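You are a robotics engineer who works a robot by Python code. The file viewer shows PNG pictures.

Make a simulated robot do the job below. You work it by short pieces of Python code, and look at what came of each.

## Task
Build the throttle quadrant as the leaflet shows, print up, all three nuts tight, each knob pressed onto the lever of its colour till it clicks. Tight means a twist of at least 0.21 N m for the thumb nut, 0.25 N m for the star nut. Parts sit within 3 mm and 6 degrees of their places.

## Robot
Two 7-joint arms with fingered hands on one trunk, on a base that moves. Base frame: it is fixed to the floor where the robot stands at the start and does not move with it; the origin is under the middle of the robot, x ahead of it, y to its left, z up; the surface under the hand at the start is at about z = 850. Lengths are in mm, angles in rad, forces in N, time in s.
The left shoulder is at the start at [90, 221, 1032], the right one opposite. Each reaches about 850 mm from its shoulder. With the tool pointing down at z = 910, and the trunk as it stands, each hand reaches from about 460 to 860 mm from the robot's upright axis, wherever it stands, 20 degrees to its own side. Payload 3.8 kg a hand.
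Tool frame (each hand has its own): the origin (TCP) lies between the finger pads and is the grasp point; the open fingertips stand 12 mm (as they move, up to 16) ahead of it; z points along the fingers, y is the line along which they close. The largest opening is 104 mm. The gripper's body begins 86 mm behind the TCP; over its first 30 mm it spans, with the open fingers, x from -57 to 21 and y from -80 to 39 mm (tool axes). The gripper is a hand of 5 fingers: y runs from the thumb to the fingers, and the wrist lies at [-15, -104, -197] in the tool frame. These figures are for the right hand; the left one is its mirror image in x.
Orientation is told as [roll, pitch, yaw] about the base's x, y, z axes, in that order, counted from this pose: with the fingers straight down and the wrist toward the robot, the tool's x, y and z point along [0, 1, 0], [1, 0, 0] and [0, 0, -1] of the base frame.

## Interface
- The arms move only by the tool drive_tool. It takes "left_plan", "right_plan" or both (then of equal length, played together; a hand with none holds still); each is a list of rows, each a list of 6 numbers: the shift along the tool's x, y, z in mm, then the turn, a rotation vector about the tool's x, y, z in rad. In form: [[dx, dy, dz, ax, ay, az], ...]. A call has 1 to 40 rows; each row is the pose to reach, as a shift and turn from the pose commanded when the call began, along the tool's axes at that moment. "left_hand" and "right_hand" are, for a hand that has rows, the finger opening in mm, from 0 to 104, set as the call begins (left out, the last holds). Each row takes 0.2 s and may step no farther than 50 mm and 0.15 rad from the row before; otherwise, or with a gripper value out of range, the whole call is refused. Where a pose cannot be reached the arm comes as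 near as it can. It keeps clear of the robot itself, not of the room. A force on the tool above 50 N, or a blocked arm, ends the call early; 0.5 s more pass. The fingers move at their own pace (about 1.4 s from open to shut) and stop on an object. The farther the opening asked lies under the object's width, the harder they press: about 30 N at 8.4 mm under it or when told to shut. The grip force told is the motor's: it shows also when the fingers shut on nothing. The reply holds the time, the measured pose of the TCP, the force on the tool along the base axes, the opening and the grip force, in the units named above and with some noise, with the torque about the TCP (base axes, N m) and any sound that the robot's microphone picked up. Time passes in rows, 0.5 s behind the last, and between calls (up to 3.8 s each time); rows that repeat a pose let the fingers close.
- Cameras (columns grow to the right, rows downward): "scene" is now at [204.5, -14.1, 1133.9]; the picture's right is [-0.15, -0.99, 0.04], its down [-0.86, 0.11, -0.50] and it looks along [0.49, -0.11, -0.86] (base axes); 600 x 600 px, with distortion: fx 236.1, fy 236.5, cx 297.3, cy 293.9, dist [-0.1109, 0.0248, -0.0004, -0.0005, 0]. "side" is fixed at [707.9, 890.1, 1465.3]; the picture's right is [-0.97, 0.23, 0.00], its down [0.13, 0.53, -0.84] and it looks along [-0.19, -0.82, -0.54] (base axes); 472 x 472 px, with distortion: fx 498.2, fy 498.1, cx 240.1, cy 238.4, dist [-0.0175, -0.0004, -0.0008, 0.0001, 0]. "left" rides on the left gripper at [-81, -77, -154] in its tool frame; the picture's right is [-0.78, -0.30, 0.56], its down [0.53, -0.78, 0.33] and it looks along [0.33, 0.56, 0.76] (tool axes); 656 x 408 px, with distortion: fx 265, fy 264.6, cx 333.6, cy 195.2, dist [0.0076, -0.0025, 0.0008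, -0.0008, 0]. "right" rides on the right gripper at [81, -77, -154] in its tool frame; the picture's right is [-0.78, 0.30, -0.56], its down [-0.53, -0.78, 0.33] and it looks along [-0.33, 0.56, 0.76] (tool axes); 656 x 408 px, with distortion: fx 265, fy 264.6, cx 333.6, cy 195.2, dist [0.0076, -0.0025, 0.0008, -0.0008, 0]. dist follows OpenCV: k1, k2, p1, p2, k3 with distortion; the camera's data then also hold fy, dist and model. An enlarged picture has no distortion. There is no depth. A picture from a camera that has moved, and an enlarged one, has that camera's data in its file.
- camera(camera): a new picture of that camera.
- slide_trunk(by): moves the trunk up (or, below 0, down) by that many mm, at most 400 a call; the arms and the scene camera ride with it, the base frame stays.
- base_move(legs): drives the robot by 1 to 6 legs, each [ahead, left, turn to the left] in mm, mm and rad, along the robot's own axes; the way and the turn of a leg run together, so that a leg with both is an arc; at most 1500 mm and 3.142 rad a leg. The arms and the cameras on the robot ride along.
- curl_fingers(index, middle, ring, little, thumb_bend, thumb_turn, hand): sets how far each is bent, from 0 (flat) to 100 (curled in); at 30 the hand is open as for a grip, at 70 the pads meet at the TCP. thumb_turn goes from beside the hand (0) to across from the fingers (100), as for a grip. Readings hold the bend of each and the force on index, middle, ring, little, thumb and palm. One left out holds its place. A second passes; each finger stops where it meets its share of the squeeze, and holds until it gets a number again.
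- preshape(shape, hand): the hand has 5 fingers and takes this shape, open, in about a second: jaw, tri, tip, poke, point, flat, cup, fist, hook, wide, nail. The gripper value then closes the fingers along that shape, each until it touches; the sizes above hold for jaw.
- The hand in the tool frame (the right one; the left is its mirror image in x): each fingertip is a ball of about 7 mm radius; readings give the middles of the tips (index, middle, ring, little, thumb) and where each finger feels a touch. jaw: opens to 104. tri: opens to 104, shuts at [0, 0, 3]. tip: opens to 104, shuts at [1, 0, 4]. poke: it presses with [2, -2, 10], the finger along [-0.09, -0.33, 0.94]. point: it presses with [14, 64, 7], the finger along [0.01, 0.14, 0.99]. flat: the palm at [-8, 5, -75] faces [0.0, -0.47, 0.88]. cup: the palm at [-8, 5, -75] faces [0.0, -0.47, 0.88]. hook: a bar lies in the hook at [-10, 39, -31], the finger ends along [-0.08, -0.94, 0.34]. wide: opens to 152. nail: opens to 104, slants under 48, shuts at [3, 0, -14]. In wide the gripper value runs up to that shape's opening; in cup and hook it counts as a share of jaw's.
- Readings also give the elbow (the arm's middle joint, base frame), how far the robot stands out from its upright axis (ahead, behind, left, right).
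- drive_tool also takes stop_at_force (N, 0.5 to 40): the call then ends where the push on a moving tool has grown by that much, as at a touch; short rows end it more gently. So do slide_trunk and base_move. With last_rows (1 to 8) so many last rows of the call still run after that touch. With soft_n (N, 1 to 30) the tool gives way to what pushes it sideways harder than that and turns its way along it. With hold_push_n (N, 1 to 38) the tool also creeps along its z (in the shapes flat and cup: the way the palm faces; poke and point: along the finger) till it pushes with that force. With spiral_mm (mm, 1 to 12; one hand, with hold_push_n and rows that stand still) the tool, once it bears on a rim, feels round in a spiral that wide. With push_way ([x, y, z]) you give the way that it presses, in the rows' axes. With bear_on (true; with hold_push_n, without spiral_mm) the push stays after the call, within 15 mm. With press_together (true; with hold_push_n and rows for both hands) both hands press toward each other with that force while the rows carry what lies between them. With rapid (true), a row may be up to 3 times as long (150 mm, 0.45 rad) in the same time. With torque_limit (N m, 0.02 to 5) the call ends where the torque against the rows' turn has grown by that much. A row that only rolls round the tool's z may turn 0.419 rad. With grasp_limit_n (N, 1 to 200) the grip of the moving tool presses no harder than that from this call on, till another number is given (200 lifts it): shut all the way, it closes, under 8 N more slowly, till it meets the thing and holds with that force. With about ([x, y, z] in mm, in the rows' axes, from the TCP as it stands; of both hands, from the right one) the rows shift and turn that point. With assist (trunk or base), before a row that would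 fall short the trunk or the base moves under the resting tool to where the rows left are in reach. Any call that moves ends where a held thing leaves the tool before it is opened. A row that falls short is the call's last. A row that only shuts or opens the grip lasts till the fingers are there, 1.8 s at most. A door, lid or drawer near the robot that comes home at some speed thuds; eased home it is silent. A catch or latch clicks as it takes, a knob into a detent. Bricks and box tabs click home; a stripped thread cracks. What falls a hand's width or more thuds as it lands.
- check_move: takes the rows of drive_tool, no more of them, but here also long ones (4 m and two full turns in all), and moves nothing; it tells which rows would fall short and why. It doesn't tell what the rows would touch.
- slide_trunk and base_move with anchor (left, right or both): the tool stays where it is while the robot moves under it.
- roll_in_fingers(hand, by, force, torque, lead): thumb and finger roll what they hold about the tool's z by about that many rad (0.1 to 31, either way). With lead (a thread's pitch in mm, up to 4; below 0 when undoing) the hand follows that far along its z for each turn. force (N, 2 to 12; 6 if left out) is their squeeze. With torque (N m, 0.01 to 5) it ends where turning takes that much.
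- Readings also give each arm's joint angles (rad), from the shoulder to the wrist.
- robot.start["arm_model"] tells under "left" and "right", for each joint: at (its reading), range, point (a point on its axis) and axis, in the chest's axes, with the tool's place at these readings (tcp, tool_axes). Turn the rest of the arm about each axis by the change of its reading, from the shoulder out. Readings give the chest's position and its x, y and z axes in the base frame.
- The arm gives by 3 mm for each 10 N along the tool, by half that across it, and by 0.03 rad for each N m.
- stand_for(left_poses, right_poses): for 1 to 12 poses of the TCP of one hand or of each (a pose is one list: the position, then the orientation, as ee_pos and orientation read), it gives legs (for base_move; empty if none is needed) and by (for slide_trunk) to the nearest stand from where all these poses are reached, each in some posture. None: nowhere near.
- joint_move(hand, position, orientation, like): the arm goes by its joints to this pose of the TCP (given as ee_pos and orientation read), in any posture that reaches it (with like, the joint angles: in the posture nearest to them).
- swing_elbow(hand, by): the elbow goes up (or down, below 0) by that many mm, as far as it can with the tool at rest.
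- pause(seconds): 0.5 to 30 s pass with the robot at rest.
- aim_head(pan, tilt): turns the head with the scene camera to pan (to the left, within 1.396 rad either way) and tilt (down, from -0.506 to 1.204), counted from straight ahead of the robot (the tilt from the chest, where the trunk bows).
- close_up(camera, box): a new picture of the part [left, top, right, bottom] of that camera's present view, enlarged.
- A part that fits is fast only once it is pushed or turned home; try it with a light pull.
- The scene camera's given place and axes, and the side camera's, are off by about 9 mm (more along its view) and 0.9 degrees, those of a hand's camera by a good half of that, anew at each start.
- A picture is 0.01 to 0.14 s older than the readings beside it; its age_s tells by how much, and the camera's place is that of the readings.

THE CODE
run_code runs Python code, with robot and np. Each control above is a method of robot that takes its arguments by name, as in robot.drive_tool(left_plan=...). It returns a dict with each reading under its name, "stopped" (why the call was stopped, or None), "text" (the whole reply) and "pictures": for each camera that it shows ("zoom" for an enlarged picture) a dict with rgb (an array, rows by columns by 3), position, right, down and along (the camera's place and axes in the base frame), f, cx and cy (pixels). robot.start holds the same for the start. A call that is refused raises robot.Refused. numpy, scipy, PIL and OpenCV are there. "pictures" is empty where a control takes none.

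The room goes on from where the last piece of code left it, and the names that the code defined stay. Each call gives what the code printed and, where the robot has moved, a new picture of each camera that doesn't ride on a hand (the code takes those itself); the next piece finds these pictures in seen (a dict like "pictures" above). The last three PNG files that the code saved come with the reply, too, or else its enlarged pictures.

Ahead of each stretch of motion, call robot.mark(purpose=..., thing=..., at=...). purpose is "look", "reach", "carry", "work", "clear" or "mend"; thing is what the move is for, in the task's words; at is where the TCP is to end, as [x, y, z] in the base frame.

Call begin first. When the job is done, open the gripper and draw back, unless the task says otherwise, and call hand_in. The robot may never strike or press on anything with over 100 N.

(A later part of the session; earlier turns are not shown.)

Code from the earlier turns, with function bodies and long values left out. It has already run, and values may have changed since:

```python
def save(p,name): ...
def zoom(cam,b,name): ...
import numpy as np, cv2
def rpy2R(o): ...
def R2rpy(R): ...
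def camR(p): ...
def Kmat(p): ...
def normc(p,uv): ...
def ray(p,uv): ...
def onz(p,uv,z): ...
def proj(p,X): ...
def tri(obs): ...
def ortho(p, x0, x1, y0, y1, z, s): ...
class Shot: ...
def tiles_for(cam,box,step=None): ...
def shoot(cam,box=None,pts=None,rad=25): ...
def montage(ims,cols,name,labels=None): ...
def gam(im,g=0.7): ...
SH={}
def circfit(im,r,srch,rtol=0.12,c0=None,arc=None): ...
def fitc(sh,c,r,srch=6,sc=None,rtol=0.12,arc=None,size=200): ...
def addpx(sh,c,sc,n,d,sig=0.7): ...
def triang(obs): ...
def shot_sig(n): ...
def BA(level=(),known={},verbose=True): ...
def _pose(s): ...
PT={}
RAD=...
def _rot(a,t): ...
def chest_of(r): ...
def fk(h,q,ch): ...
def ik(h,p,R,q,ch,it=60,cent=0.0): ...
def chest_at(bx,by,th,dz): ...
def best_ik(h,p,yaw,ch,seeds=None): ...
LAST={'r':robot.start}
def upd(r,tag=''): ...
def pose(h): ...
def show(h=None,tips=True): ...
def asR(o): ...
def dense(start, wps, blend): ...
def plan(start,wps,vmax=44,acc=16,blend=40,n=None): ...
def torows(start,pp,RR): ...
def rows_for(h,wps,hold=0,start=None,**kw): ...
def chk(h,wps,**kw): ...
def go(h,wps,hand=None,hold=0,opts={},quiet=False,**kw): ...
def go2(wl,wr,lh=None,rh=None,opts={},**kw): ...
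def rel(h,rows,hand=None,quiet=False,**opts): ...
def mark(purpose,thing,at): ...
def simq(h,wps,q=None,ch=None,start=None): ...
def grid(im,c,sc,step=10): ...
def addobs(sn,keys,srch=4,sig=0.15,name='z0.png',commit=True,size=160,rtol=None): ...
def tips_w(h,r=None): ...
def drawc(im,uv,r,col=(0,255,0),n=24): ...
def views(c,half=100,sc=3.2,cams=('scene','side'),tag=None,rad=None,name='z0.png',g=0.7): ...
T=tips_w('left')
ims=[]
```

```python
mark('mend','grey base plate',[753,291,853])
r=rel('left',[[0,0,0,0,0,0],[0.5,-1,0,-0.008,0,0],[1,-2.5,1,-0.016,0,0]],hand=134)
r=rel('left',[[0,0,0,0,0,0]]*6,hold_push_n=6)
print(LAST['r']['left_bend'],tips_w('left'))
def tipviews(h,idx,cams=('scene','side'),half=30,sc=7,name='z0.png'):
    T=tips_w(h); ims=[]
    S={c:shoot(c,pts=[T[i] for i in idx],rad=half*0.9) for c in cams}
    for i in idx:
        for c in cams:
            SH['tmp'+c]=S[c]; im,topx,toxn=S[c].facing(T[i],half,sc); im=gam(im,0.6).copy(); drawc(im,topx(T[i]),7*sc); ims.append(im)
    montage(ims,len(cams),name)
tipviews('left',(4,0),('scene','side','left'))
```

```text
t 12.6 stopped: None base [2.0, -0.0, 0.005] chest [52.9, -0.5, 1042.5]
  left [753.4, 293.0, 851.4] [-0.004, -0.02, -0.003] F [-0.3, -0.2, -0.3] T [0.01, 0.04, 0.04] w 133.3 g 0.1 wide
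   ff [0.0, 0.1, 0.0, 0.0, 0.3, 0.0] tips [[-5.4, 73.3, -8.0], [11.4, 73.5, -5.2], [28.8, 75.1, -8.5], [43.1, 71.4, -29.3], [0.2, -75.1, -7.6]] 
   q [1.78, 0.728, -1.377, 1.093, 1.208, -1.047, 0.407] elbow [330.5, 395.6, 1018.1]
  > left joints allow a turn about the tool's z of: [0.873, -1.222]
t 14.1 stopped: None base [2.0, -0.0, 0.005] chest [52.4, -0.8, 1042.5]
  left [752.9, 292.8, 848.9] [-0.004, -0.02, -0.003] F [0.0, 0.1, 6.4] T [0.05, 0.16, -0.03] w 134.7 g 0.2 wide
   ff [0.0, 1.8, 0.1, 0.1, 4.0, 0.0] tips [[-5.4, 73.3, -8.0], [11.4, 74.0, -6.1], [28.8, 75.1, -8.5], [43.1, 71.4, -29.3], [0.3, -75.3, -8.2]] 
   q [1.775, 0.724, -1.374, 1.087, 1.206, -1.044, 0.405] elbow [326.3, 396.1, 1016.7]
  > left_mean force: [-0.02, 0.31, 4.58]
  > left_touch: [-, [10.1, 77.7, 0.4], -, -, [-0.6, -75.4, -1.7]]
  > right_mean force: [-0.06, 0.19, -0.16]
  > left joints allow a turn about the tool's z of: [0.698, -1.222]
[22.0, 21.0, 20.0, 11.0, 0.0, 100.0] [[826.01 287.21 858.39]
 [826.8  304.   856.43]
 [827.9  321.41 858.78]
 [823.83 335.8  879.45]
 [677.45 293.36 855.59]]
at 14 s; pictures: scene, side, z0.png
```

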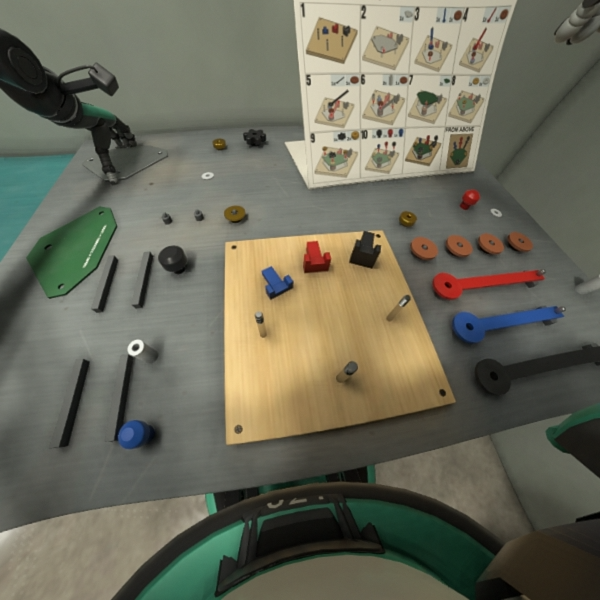

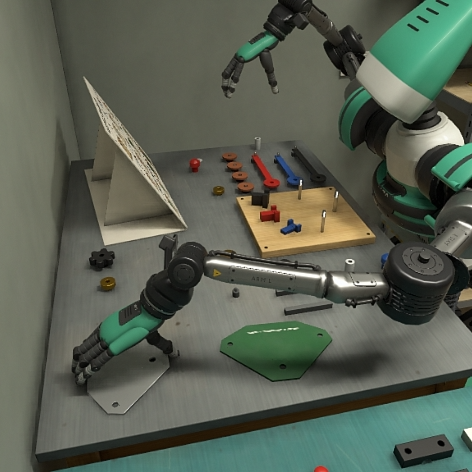

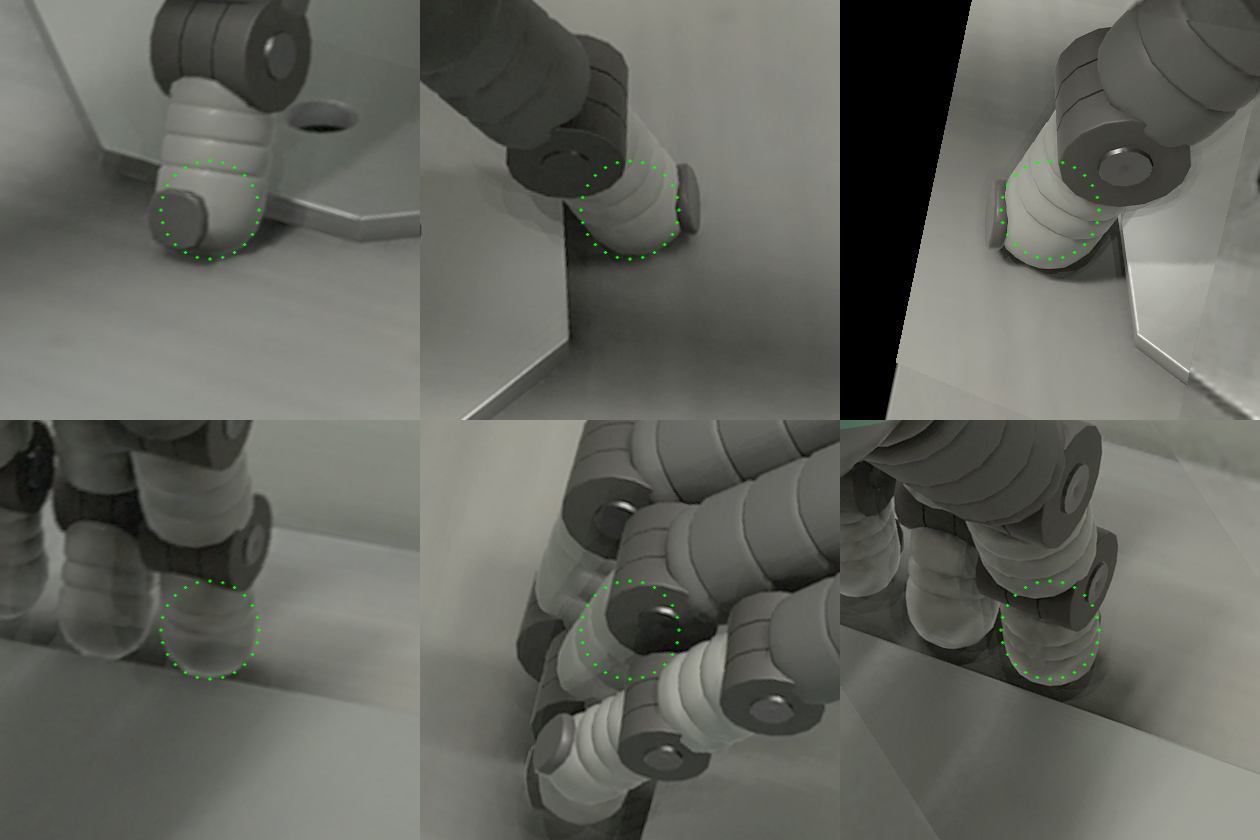

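```python
r=rel('left',[[0,0,0,0,0,0]]*5,hand=122,hold_push_n=7,grasp_limit_n=20)
print(LAST['r']['left_bend'],tips_w('left'))
tipviews('left',(4,0),('scene','side','left'))
```

```text
t 15.6 stopped: None base [2.0, -0.0, 0.005] chest [51.1, -0.9, 1042.4]
  left [752.7, 291.0, 853.0] [-0.001, -0.027, -0.002] F [-1.8, 0.1, 9.6] T [0.07, 0.17, 0.0] w 124.7 g 5.0 wide
   ff [2.4, 1.8, 1.2, 0.0, 9.3, 0.0] tips [[-5.9, 67.8, -3.3], [10.7, 69.9, -2.5], [28.8, 67.9, -3.2], [43.0, 61.2, -22.2], [0.0, -71.4, -4.9]] 
   q [1.777, 0.726, -1.374, 1.093, 1.203, -1.044, 0.407] elbow [329.8, 393.0, 1018.4]
  > left_mean force: [0.16, 0.16, 8.25]
  > left_touch: [[-5.8, 64.8, 1.2], [9.9, 72.7, 5.0], [28.1, 64.4, 1.5], -, [0.8, -70.2, 0.2]]
  > right_mean force: [0.09, -0.08, 0.0]
  > left joints allow a turn about the tool's z of: [0.698, -1.222]
[25.0, 24.0, 25.0, 26.0, 0.0, 100.0] [[820.37 284.97 858.14]
 [822.53 301.56 857.38]
 [820.55 319.67 858.  ]
 [813.37 333.9  876.8 ]
 [681.19 291.15 855.97]]
at 16 s; pictures: scene, side, z0.png
```

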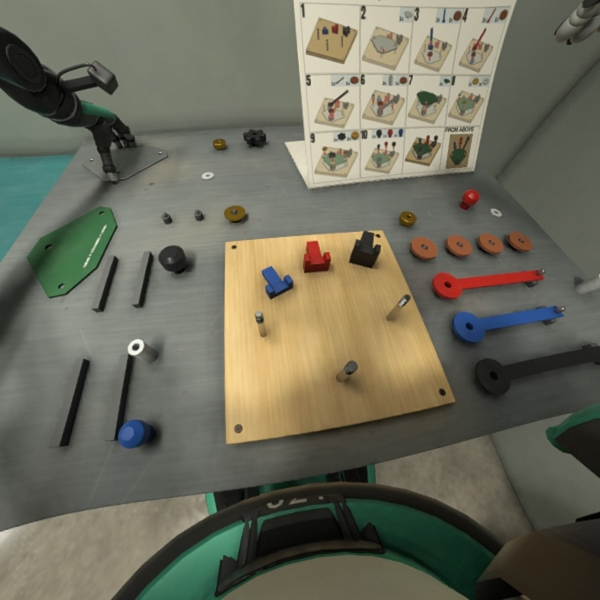

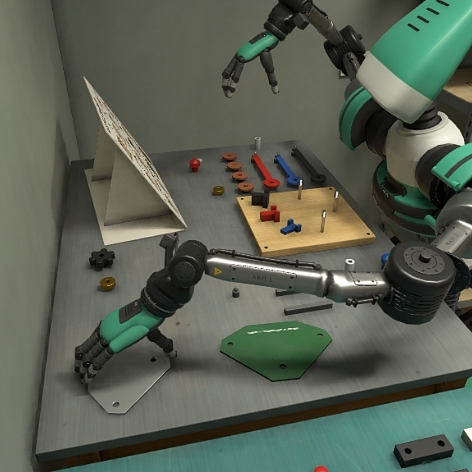

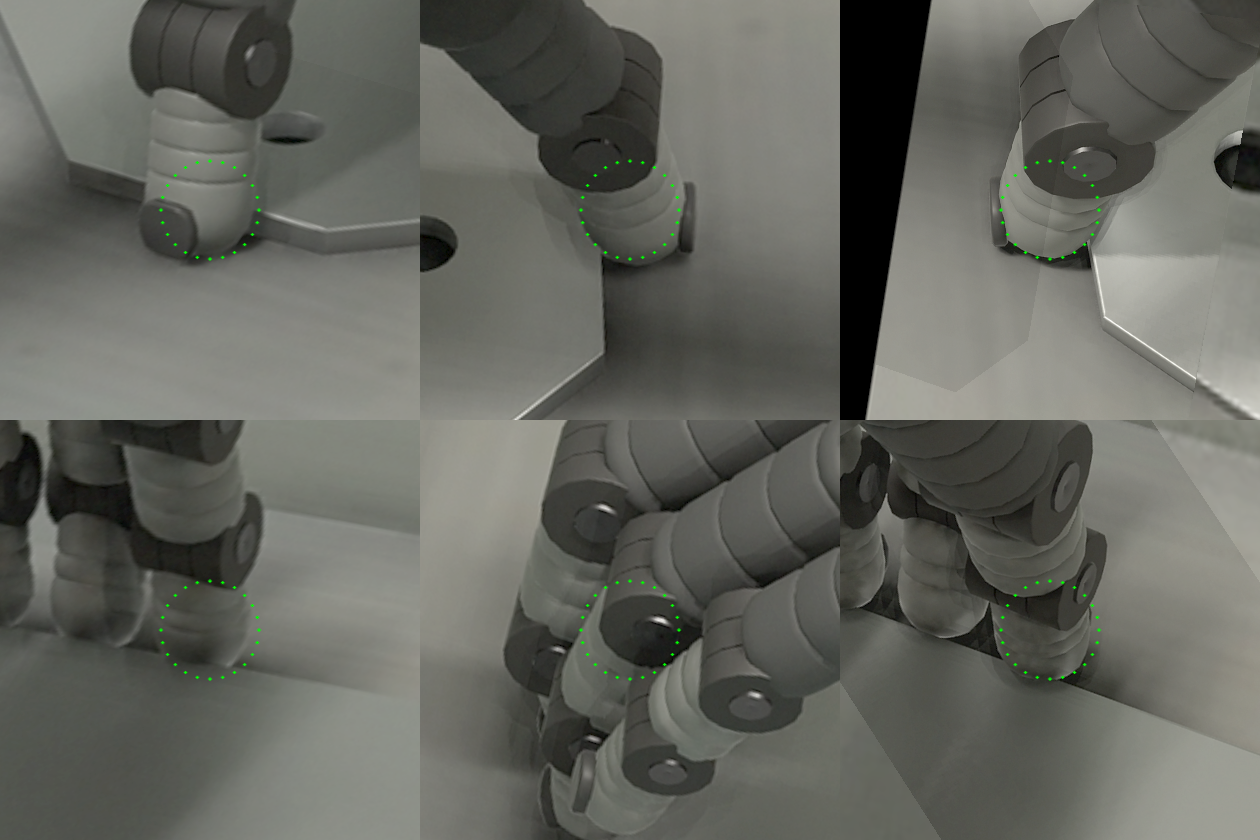

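```python
r=rel('left',[[0,0,0,0.006,0,0],[0,0,0,0.012,0,0]]+[[0,0,0,0.012,0,0]]*4,hand=117,hold_push_n=9,grasp_limit_n=20)
print(LAST['r']['left_bend'],tips_w('left'))
tipviews('left',(4,0),('scene','side','left'))
```

```text
t 17.0 stopped: None base [2.0, -0.0, 0.005] chest [50.9, -1.0, 1042.4]
  left [751.9, 290.2, 854.0] [-0.002, -0.019, -0.004] F [-1.2, -0.2, 8.2] T [0.02, -0.03, 0.08] w 123.8 g 5.2 wide
   ff [3.4, 1.9, 1.6, 0.0, 8.8, 0.0] tips [[-5.9, 67.8, -3.3], [10.7, 69.9, -2.5], [27.3, 67.0, -3.7], [43.0, 61.2, -22.2], [0.0, -69.0, -4.3]] 
   q [1.78, 0.724, -1.372, 1.089, 1.206, -1.051, 0.403] elbow [329.8, 393.0, 1018.4]
  > left_mean force: [-2.84, 0.28, 8.88]
  > left_touch: [[-5.7, 65.6, 0.9], [9.6, 66.9, 2.0], [27.4, 65.0, 1.4], -, [-0.6, -65.2, -0.4]]
  > right_mean force: [-0.07, -0.11, -0.11]
  > left joints allow a turn about the tool's z of: [0.698, -1.222]
[26.0, 24.0, 25.0, 27.0, 0.0, 99.0] [[819.6  284.04 858.6 ]
 [821.78 300.63 857.81]
 [818.93 317.24 858.92]
 [812.84 333.   877.27]
 [682.83 290.48 856.99]]
at 17 s; pictures: scene, side, z0.png
```

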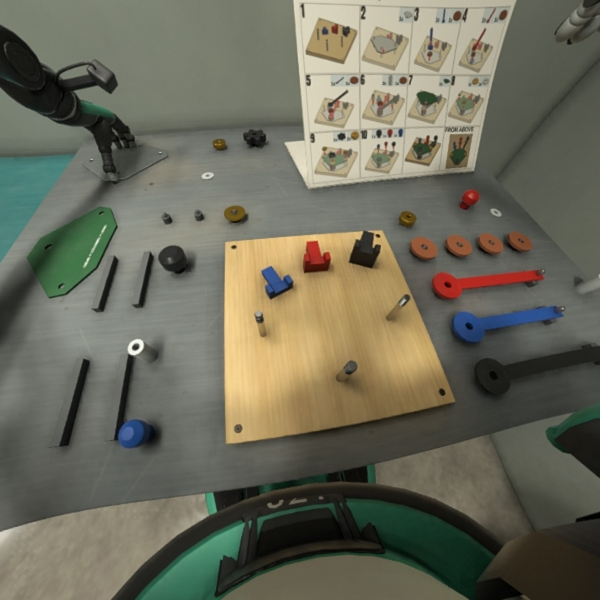

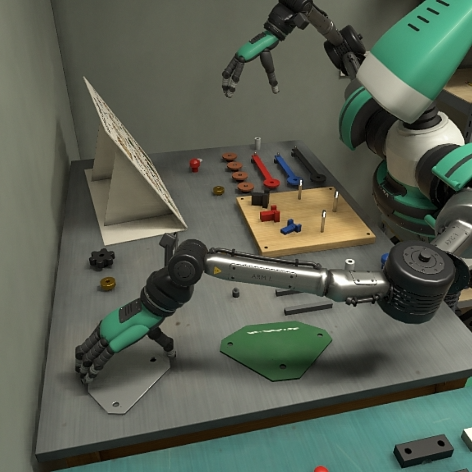

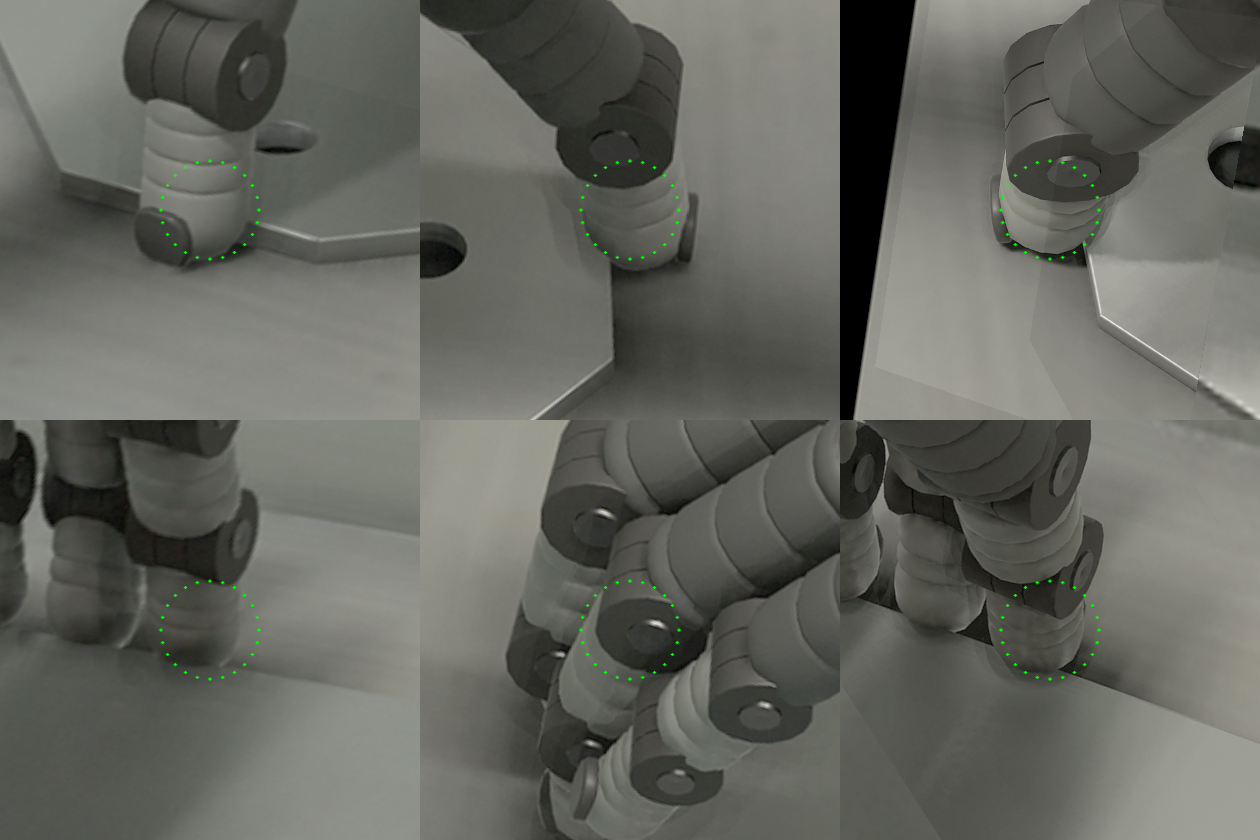

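```python
mark('carry','grey base plate',[752,291,866])
r=rel('left',[[0,0,-1.5*i,0,0,0] for i in range(1,8)]+[[0,0,-10.5,0,0,0]]*3)
print(LAST['r']['left_bend'],tips_w('left'))
tipviews('left',(4,0),('scene','side','left'))
```

```text
t 19.5 stopped: None base [2.0, -0.0, 0.005] chest [53.6, 0.3, 1042.2]
  left [753.2, 292.3, 861.2] [-0.002, -0.009, -0.004] F [-1.3, -0.5, 2.3] T [0.01, -0.03, -0.02] w 118.1 g 3.8 wide
   ff [0.3, 1.2, 0.0, 0.0, 0.9, 0.0] tips [[-5.8, 62.7, 0.4], [11.5, 64.3, 1.0], [28.0, 66.1, -3.0], [43.4, 57.3, -20.2], [-0.4, -61.8, -1.5]] 
   q [1.792, 0.716, -1.365, 1.075, 1.215, -1.072, 0.391] elbow [330.7, 390.5, 1021.7]
  > left_mean force: [-1.02, -0.3, 3.44]
  > left_touch: [-, [11.5, 64.0, 7.6], -, -, [-0.7, -62.0, 6.4]]
  > right_mean force: [-0.01, -0.18, 0.38]
  > left joints allow a turn about the tool's z of: [0.698, -1.222]
[30.0, 28.0, 26.0, 30.0, 14.0, 97.0] [[815.88 286.25 861.38]
 [817.55 303.54 860.76]
 [819.38 320.04 864.74]
 [810.49 335.51 881.83]
 [691.39 292.15 862.14]]
at 19 s; pictures: scene, side, z0.png
```

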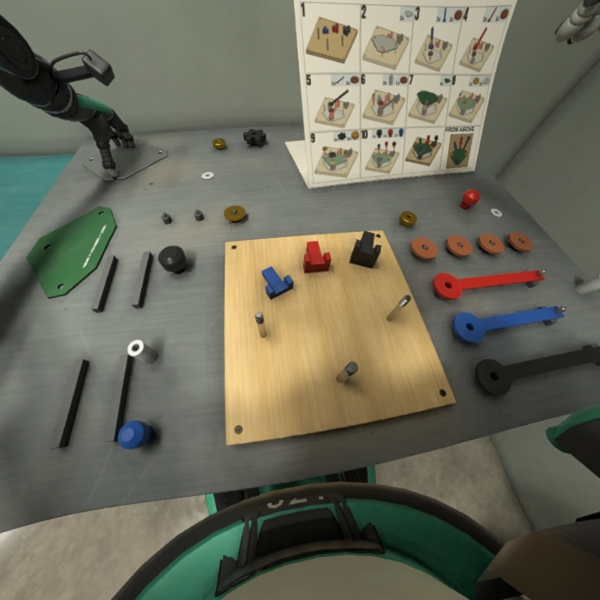

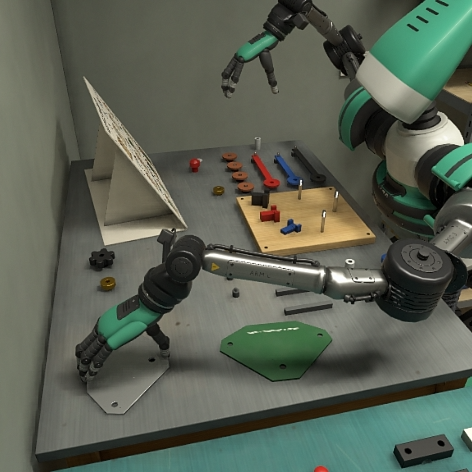

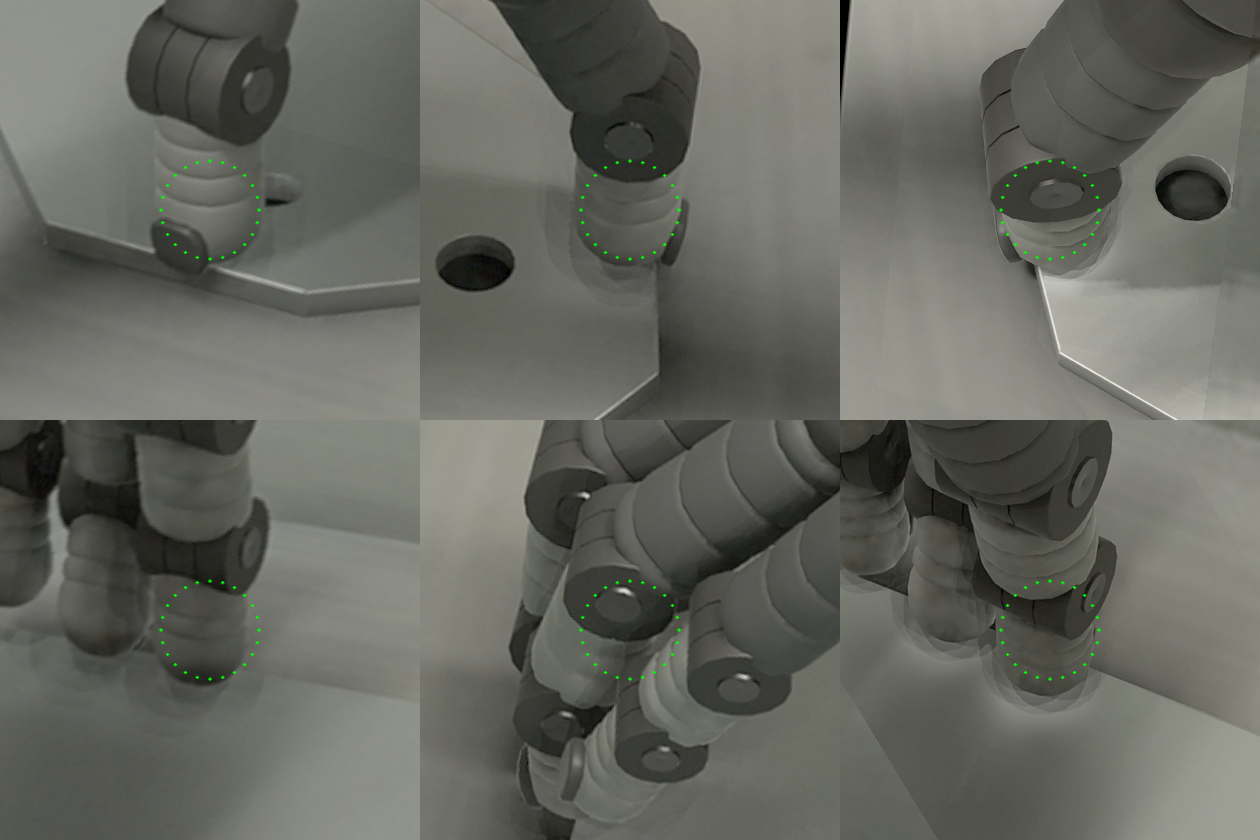

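```python
SH['side2']=shoot('side',[20,290,472,472]); SH['scene2']=shoot('scene',[0,120,200,330]); SH['left2']=shoot('left',[150,130,520,408])
c=[700,400,850.5]
ims=[grid(gam(SH[s].ortho(c,180,2.0)),c,2.0,20) for s in ('side2','scene2')]
montage(ims,2,'z0.png')
save(SH['left2'].base,'z1.png')
zoom('side',[250,340,472,472],'z2.png')
```

```text
at 19 s; pictures: z0.png, z1.png, z2.png
```

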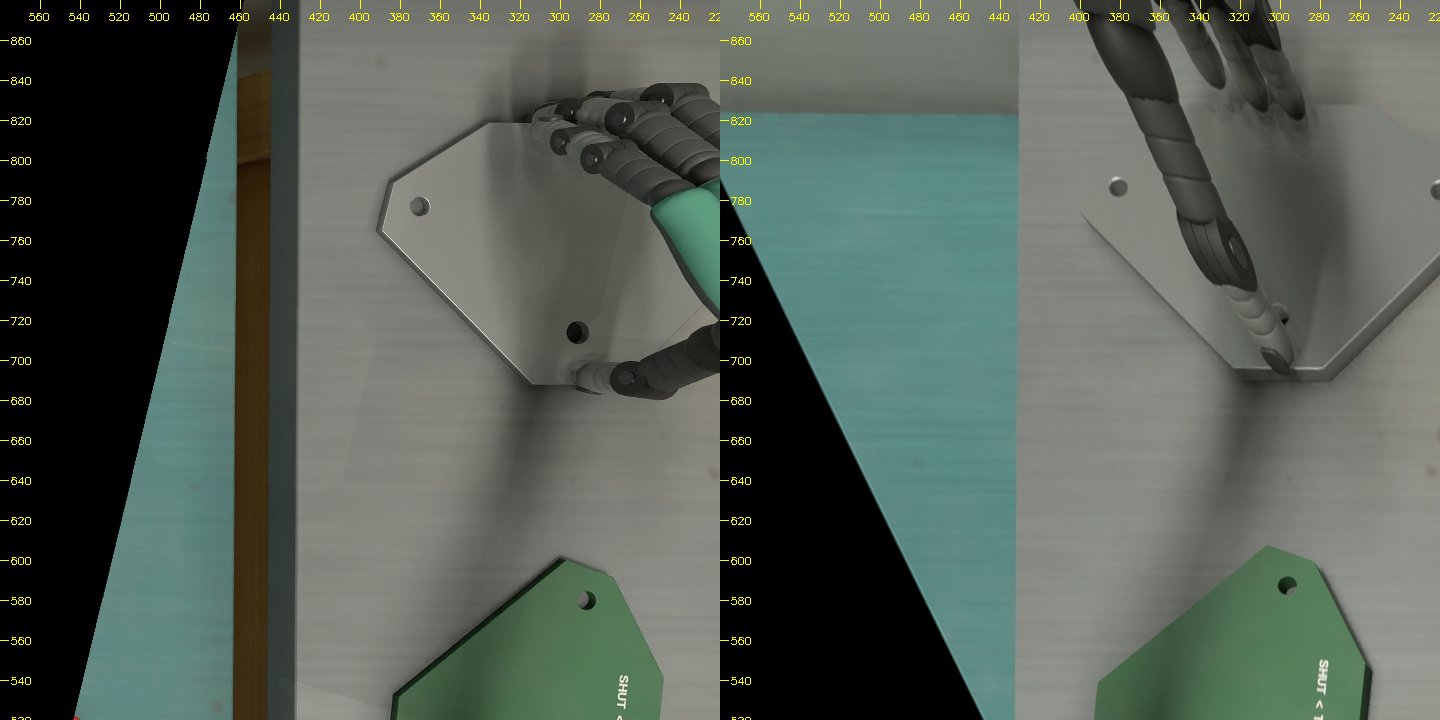

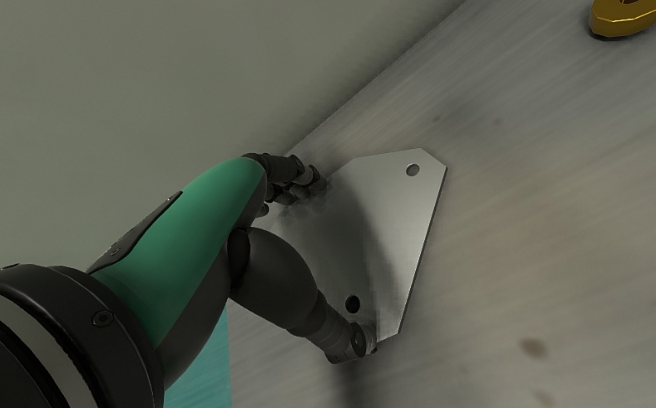

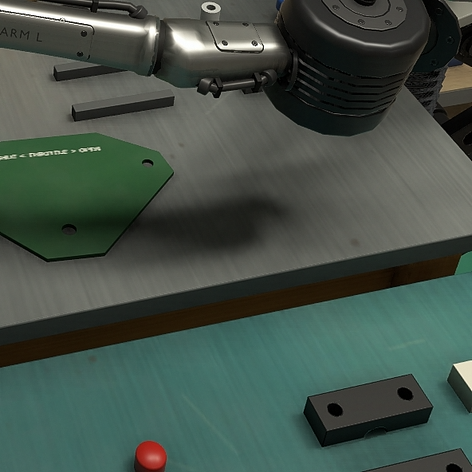

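```python
p,R=pose('left'); tgt=[p[0]-15,p[1]+118,p[2]]
chk('left',[(tgt,R)],vmax=14,acc=4)
mark('carry','grey base plate',tgt)
rows=[[0,0,0,0,0,0]]*3+rows_for('left',[(tgt,R)],vmax=13,acc=3)
r=rel('left',rows,hand=112,hold_push_n=6)
def platefit(sn,guess,z,names=('greyHL','greyHR','greyHP'),srch=8,name='z0.png'):
    ims=[];out={}
    for k,g in zip(names,guess):
        if g is None: continue
        X,r,xn,v=fitc(SH[sn],np.r_[g[:2],z],RAD[k],srch=srch,rtol=0.06); out[k]=X; ims.append(v); print(sn,k,X,round(r,2))
    return out,ims
SH['tside']=shoot('side',pts=[[737,415,855]],rad=110); SH['tscene']=shoot('scene',pts=[[737,415,855]],rad=110)
c=[737,415,855.2]
montage([grid(gam(SH[s].ortho(c,110,3.0)),c,3.0,20) for s in ('tside','tscene')],2,'z0.png')
```

```text
12 rows: every row is in reach
left fingertips at the last pose, as now bent (base frame): [[799.0, 404.0, 858.0], [801.0, 421.0, 857.0], [803.0, 438.0, 861.0], [795.0, 453.0, 878.0], [675.0, 410.0, 858.0]]
t 21.7 stopped: stopped in row 8 (left hand): the held thing left the tool; the commanded pose is now the measured one base [2.0, -0.0, 0.005] chest [53.7, 0.2, 1042.2]
  left [751.4, 305.8, 861.6] [0.0, -0.024, -0.01] F [0.4, -1.3, 1.3] T [0.04, -0.09, 0.01] w 110.8 g 0.0 wide
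   ff [0.0, 1.5, 0.0, 0.0, 0.0, 0.0] tips [[-6.1, 62.2, 0.8], [10.4, 64.4, 1.6], [28.0, 64.2, -1.6], [43.5, 61.3, -22.0], [-0.7, -63.7, -0.6]] 
   q [1.78, 0.747, -1.346, 1.089, 1.215, -1.059, 0.365] elbow [325.7, 399.4, 1021.3]
  > left_touch: [-, [9.3, 67.0, 9.0], -, -, -]
  > left joints allow a turn about the tool's z of: [0.698, -1.222]
  > stopped in row 8 (left hand): the held thing left the tool; the commanded pose is now the measured one
at 22 s; pictures: scene, side, z0.png
```

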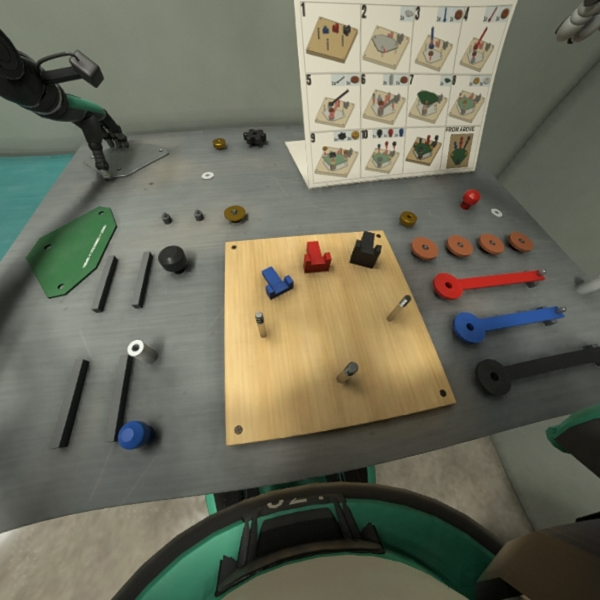

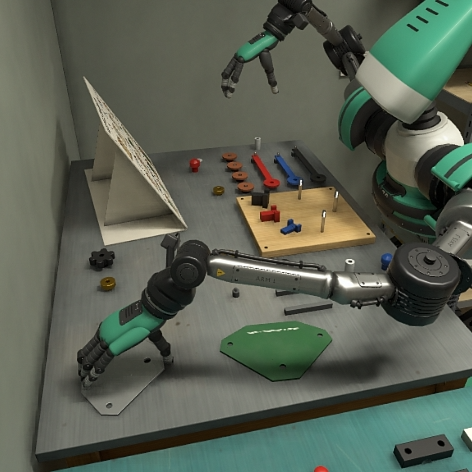

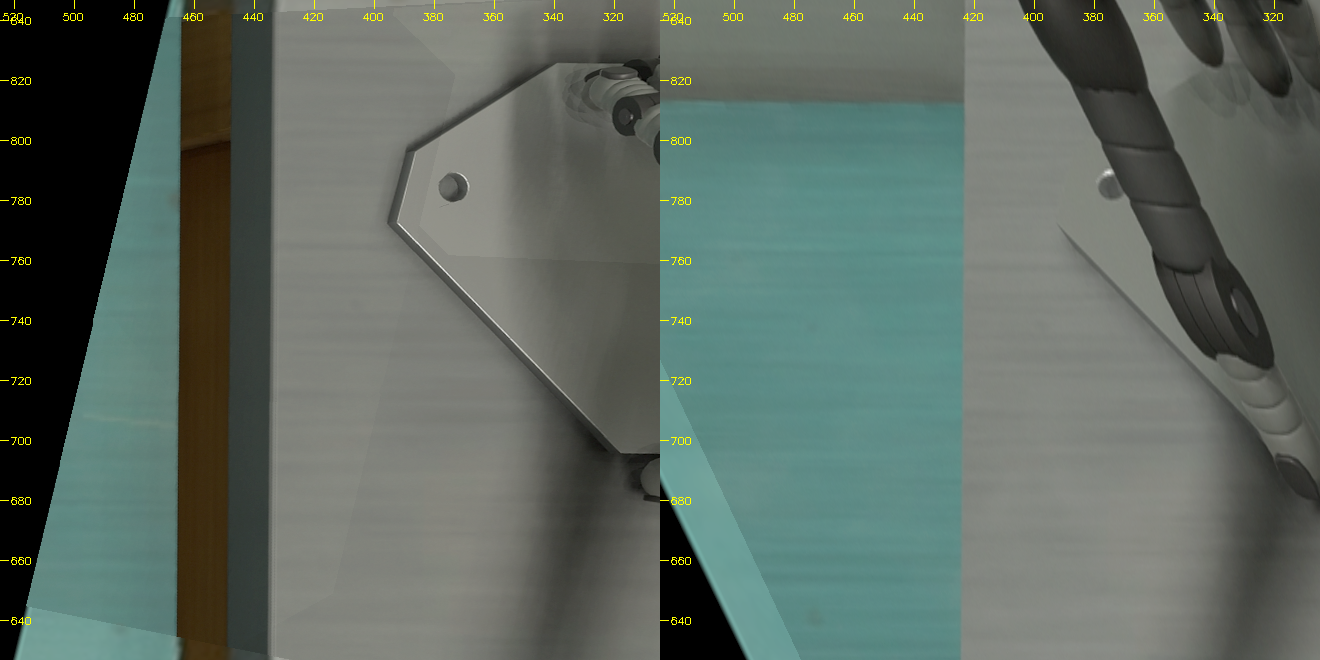

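```python
SH['tside']=shoot('side',pts=[[760,295,855]],rad=100)
o,ims=platefit('tside',[(784.5,373.5),None,(723,296)],855.2,srch=5)
PL={'HP':np.array([0,0.]),'HL':np.array([61.85,78.85]),'HR':np.array([61.85,-78.85])}
def rigid2(A,B):
    A=np.array(A)[:,:2];B=np.array(B)[:,:2]; a=A-A.mean(0); b=B-B.mean(0)
    th=np.arctan2((a[:,0]*b[:,1]-a[:,1]*b[:,0]).sum(),(a*b).sum()); Q=np.array([[np.cos(th),-np.sin(th)],[np.sin(th),np.cos(th)]]); t=B.mean(0)-Q@A.mean(0)
    return t,th,np.linalg.norm(A@Q.T+t-B,axis=1)
def platepose(o): return rigid2([PL[k[-2:]] for k in o],[o[k] for k in o])
t,th,res=platepose(o); print(t,th,res)
def p2w(t,th,a,b): return t+np.array([a*np.cos(th)-b*np.sin(th),a*np.sin(th)+b*np.cos(th)])
st_=p2w(t,th,50.6,-68); print(st_)
mark('mend','grey base plate',[st_[0],st_[1],861])
go('left',[([755,300,876],[0,-0.015,th]),([st_[0],st_[1],880],[0,-0.015,th])],hand=104,vmax=25,acc=10,quiet=True)
upd(robot.preshape(shape='tip',hand='left')); show('left')
_=views([st_[0],st_[1],885],80,3.5,cams=('scene','side','left'),rad=70)
```

```text
tside greyHL [784.57 373.82 855.2 ] 4.78
tside greyHP [721.62 295.64 855.2 ] 5.58
[721.68 295.7 ] -0.012689749794477387 [0.08 0.08]
[771.41 227.06]
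t 24.4 stopped: None base [2.0, -0.0, 0.005] chest [53.7, 0.5, 1042.3]
  left [771.5, 228.2, 879.9] [0.001, -0.015, -0.007] F [-1.0, 0.2, 1.0] T [-0.02, -0.03, 0.0] w 95.6 g 0.1 tip
   ff [0.0, 0.0, 0.1, 0.1, 0.0, 0.0] tips [[-0.4, 54.2, 3.8], [9.1, -2.5, -42.8], [26.2, -6.8, -51.8], [37.4, -9.1, -56.6], [-0.1, -60.2, 2.1]] 
   q [1.82, 0.545, -1.34, 0.976, 1.15, -1.122, 0.45] elbow [356.8, 349.2, 1029.0]
at 30 s; pictures: scene, side, z0.png
```

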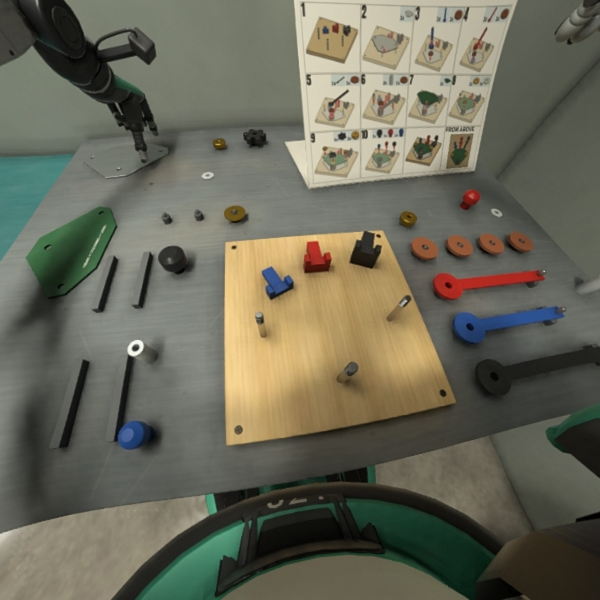

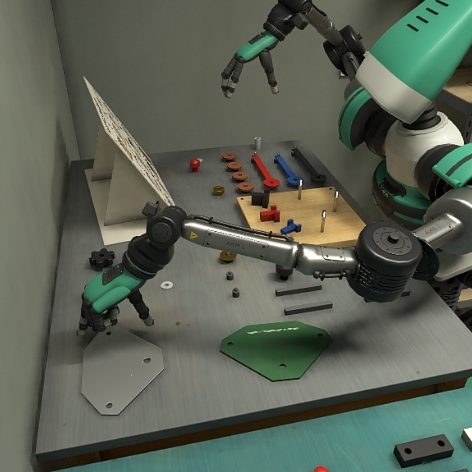

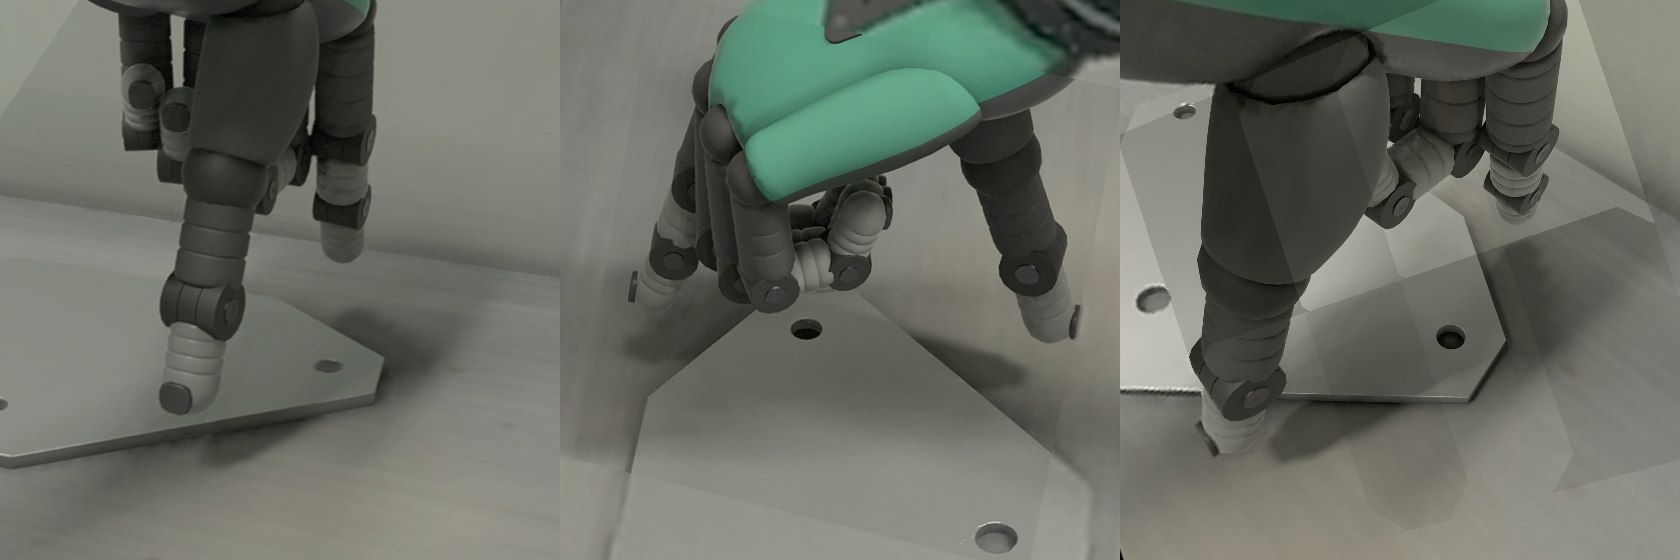

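```python
st_=p2w(t,th,54.5,-68)
go('left',[([st_[0],st_[1],868],[0,-0.012,th])],hand=80,vmax=6,acc=4,quiet=True)
show('left')
r=rel('left',[[0,0,0,0,0,0]]*5,hold_push_n=3)
print(tips_w('left')[[0,4]])
tipviews('left',(4,0),('scene','side','left'))
```

```text
t 33.7 stopped: None base [2.0, -0.0, 0.005] chest [53.8, 0.5, 1042.3]
  left [776.2, 225.7, 867.2] [0.003, -0.009, -0.018] F [0.6, 0.2, -0.4] T [-0.01, 0.01, -0.02] w 87.5 g 0.1 tip
   ff [0.0, 0.2, 0.0, 0.0, 0.0, 0.0] tips [[0.1, 45.0, 5.6], [8.0, -4.1, -47.9], [25.5, -6.4, -55.5], [35.8, -7.7, -61.6], [-0.5, -46.2, 2.7]] 
   q [1.806, 0.517, -1.339, 0.929, 1.154, -1.105, 0.422] elbow [358.9, 338.1, 1024.8]
  > left joints allow a turn about the tool's z of: [0.698, -1.047]
t 35.4 stopped: None base [2.0, -0.0, 0.005] chest [53.8, 0.4, 1042.3]
  left [777.4, 226.4, 862.2] [0.003, -0.009, -0.016] F [-0.6, 0.8, -1.1] T [0.0, -0.02, -0.01] w 78.0 g 0.0 tip
   ff [0.0, 0.0, 0.0, 0.0, 0.0, 0.1] tips [[0.3, 46.7, 4.4], [8.8, -3.7, -48.2], [25.5, -6.4, -55.5], [35.8, -7.7, -61.6], [0.6, -47.8, 3.4]] 
   q [1.799, 0.517, -1.339, 0.927, 1.15, -1.098, 0.422] elbow [358.4, 338.3, 1020.7]
  > left_mean force: [-0.02, -0.32, 0.31]
  > right_mean force: [-0.05, 0.13, -0.07]
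  > left joints allow a turn about the tool's z of: [0.698, -1.047]
[[824.14 225.97 858.22]
 [729.65 227.77 858.37]]
at 35 s; pictures: scene, side, z0.png
```

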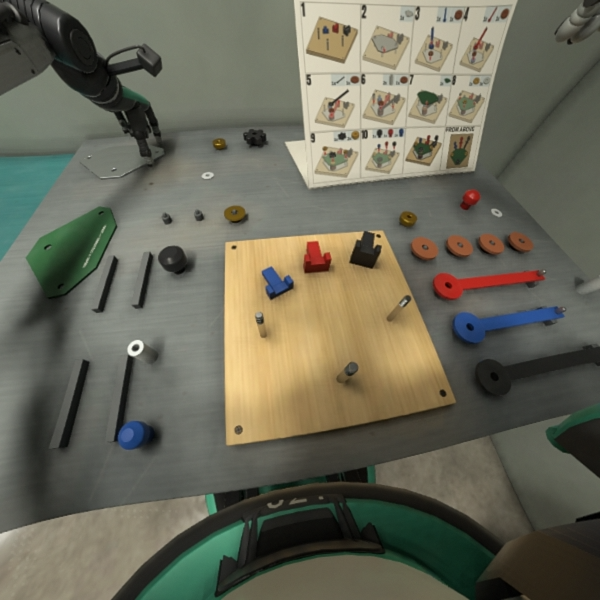

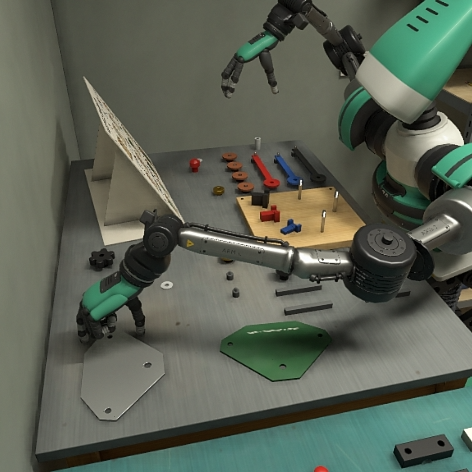

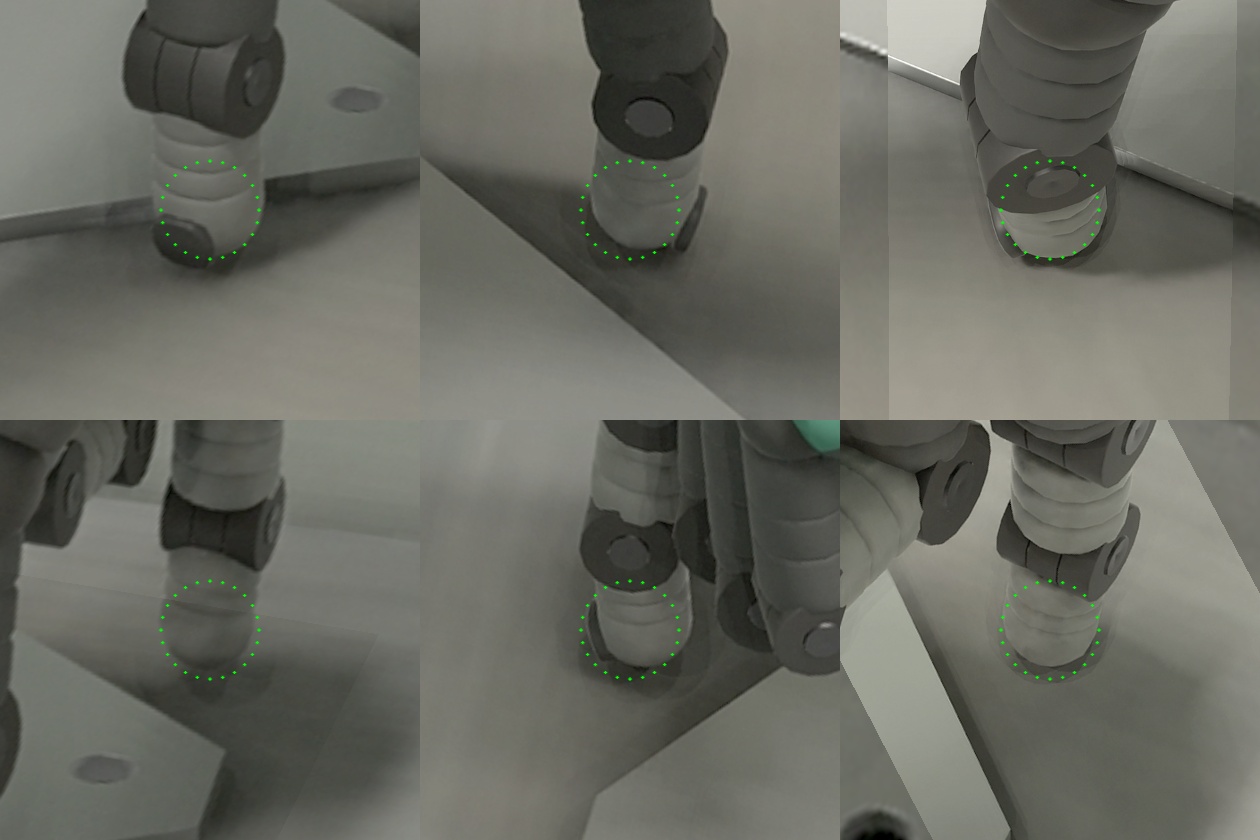

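```python
p,R=pose('left'); tgt=[p[0]-12,356,p[2]]
mark('carry','grey base plate',tgt)
rows=[[0,0,0.7,0,0,0],[0,0,1.2,0,0,0]]+[list(np.array(x)+[0,0,1.2,0,0,0]) for x in rows_for('left',[(tgt,rpy2R([0,-0.009,-0.008]))],vmax=12,acc=2)]
r=rel('left',rows,hold_push_n=3)
SH['tside']=shoot('side',pts=[[750,415,855]],rad=100); SH['tscene']=shoot('scene',pts=[[750,415,855]],rad=100)
c=[750,415,854.3]
montage([grid(gam(SH[s].ortho(c,110,3.0)),c,3.0,20) for s in ('tside','tscene')],2,'z0.png')
```

```text
t 39.7 stopped: None base [2.0, -0.0, 0.005] chest [53.2, -0.1, 1042.3]
  left [763.9, 354.3, 860.8] [-0.004, -0.008, -0.009] F [-0.2, -2.0, 4.4] T [-0.04, 0.12, 0.06] w 77.9 g 1.2 tip
   ff [1.1, 0.1, 0.1, 0.0, 3.5, 0.0] tips [[0.4, 42.1, 3.7], [9.6, -4.1, -48.5], [24.3, -7.1, -56.5], [35.4, -7.8, -62.6], [-2.1, -47.9, 3.0]] 
   q [1.749, 0.695, -1.225, 0.862, 1.243, -1.073, 0.143] elbow [330.3, 384.0, 1013.6]
  > left_touch: [[0.3, 42.0, 10.7], -, -, -, [-2.6, -50.5, 10.6]]
  > left joints allow a turn about the tool's z of: [0.349, -1.222]
at 40 s; pictures: scene, side, z0.png
```

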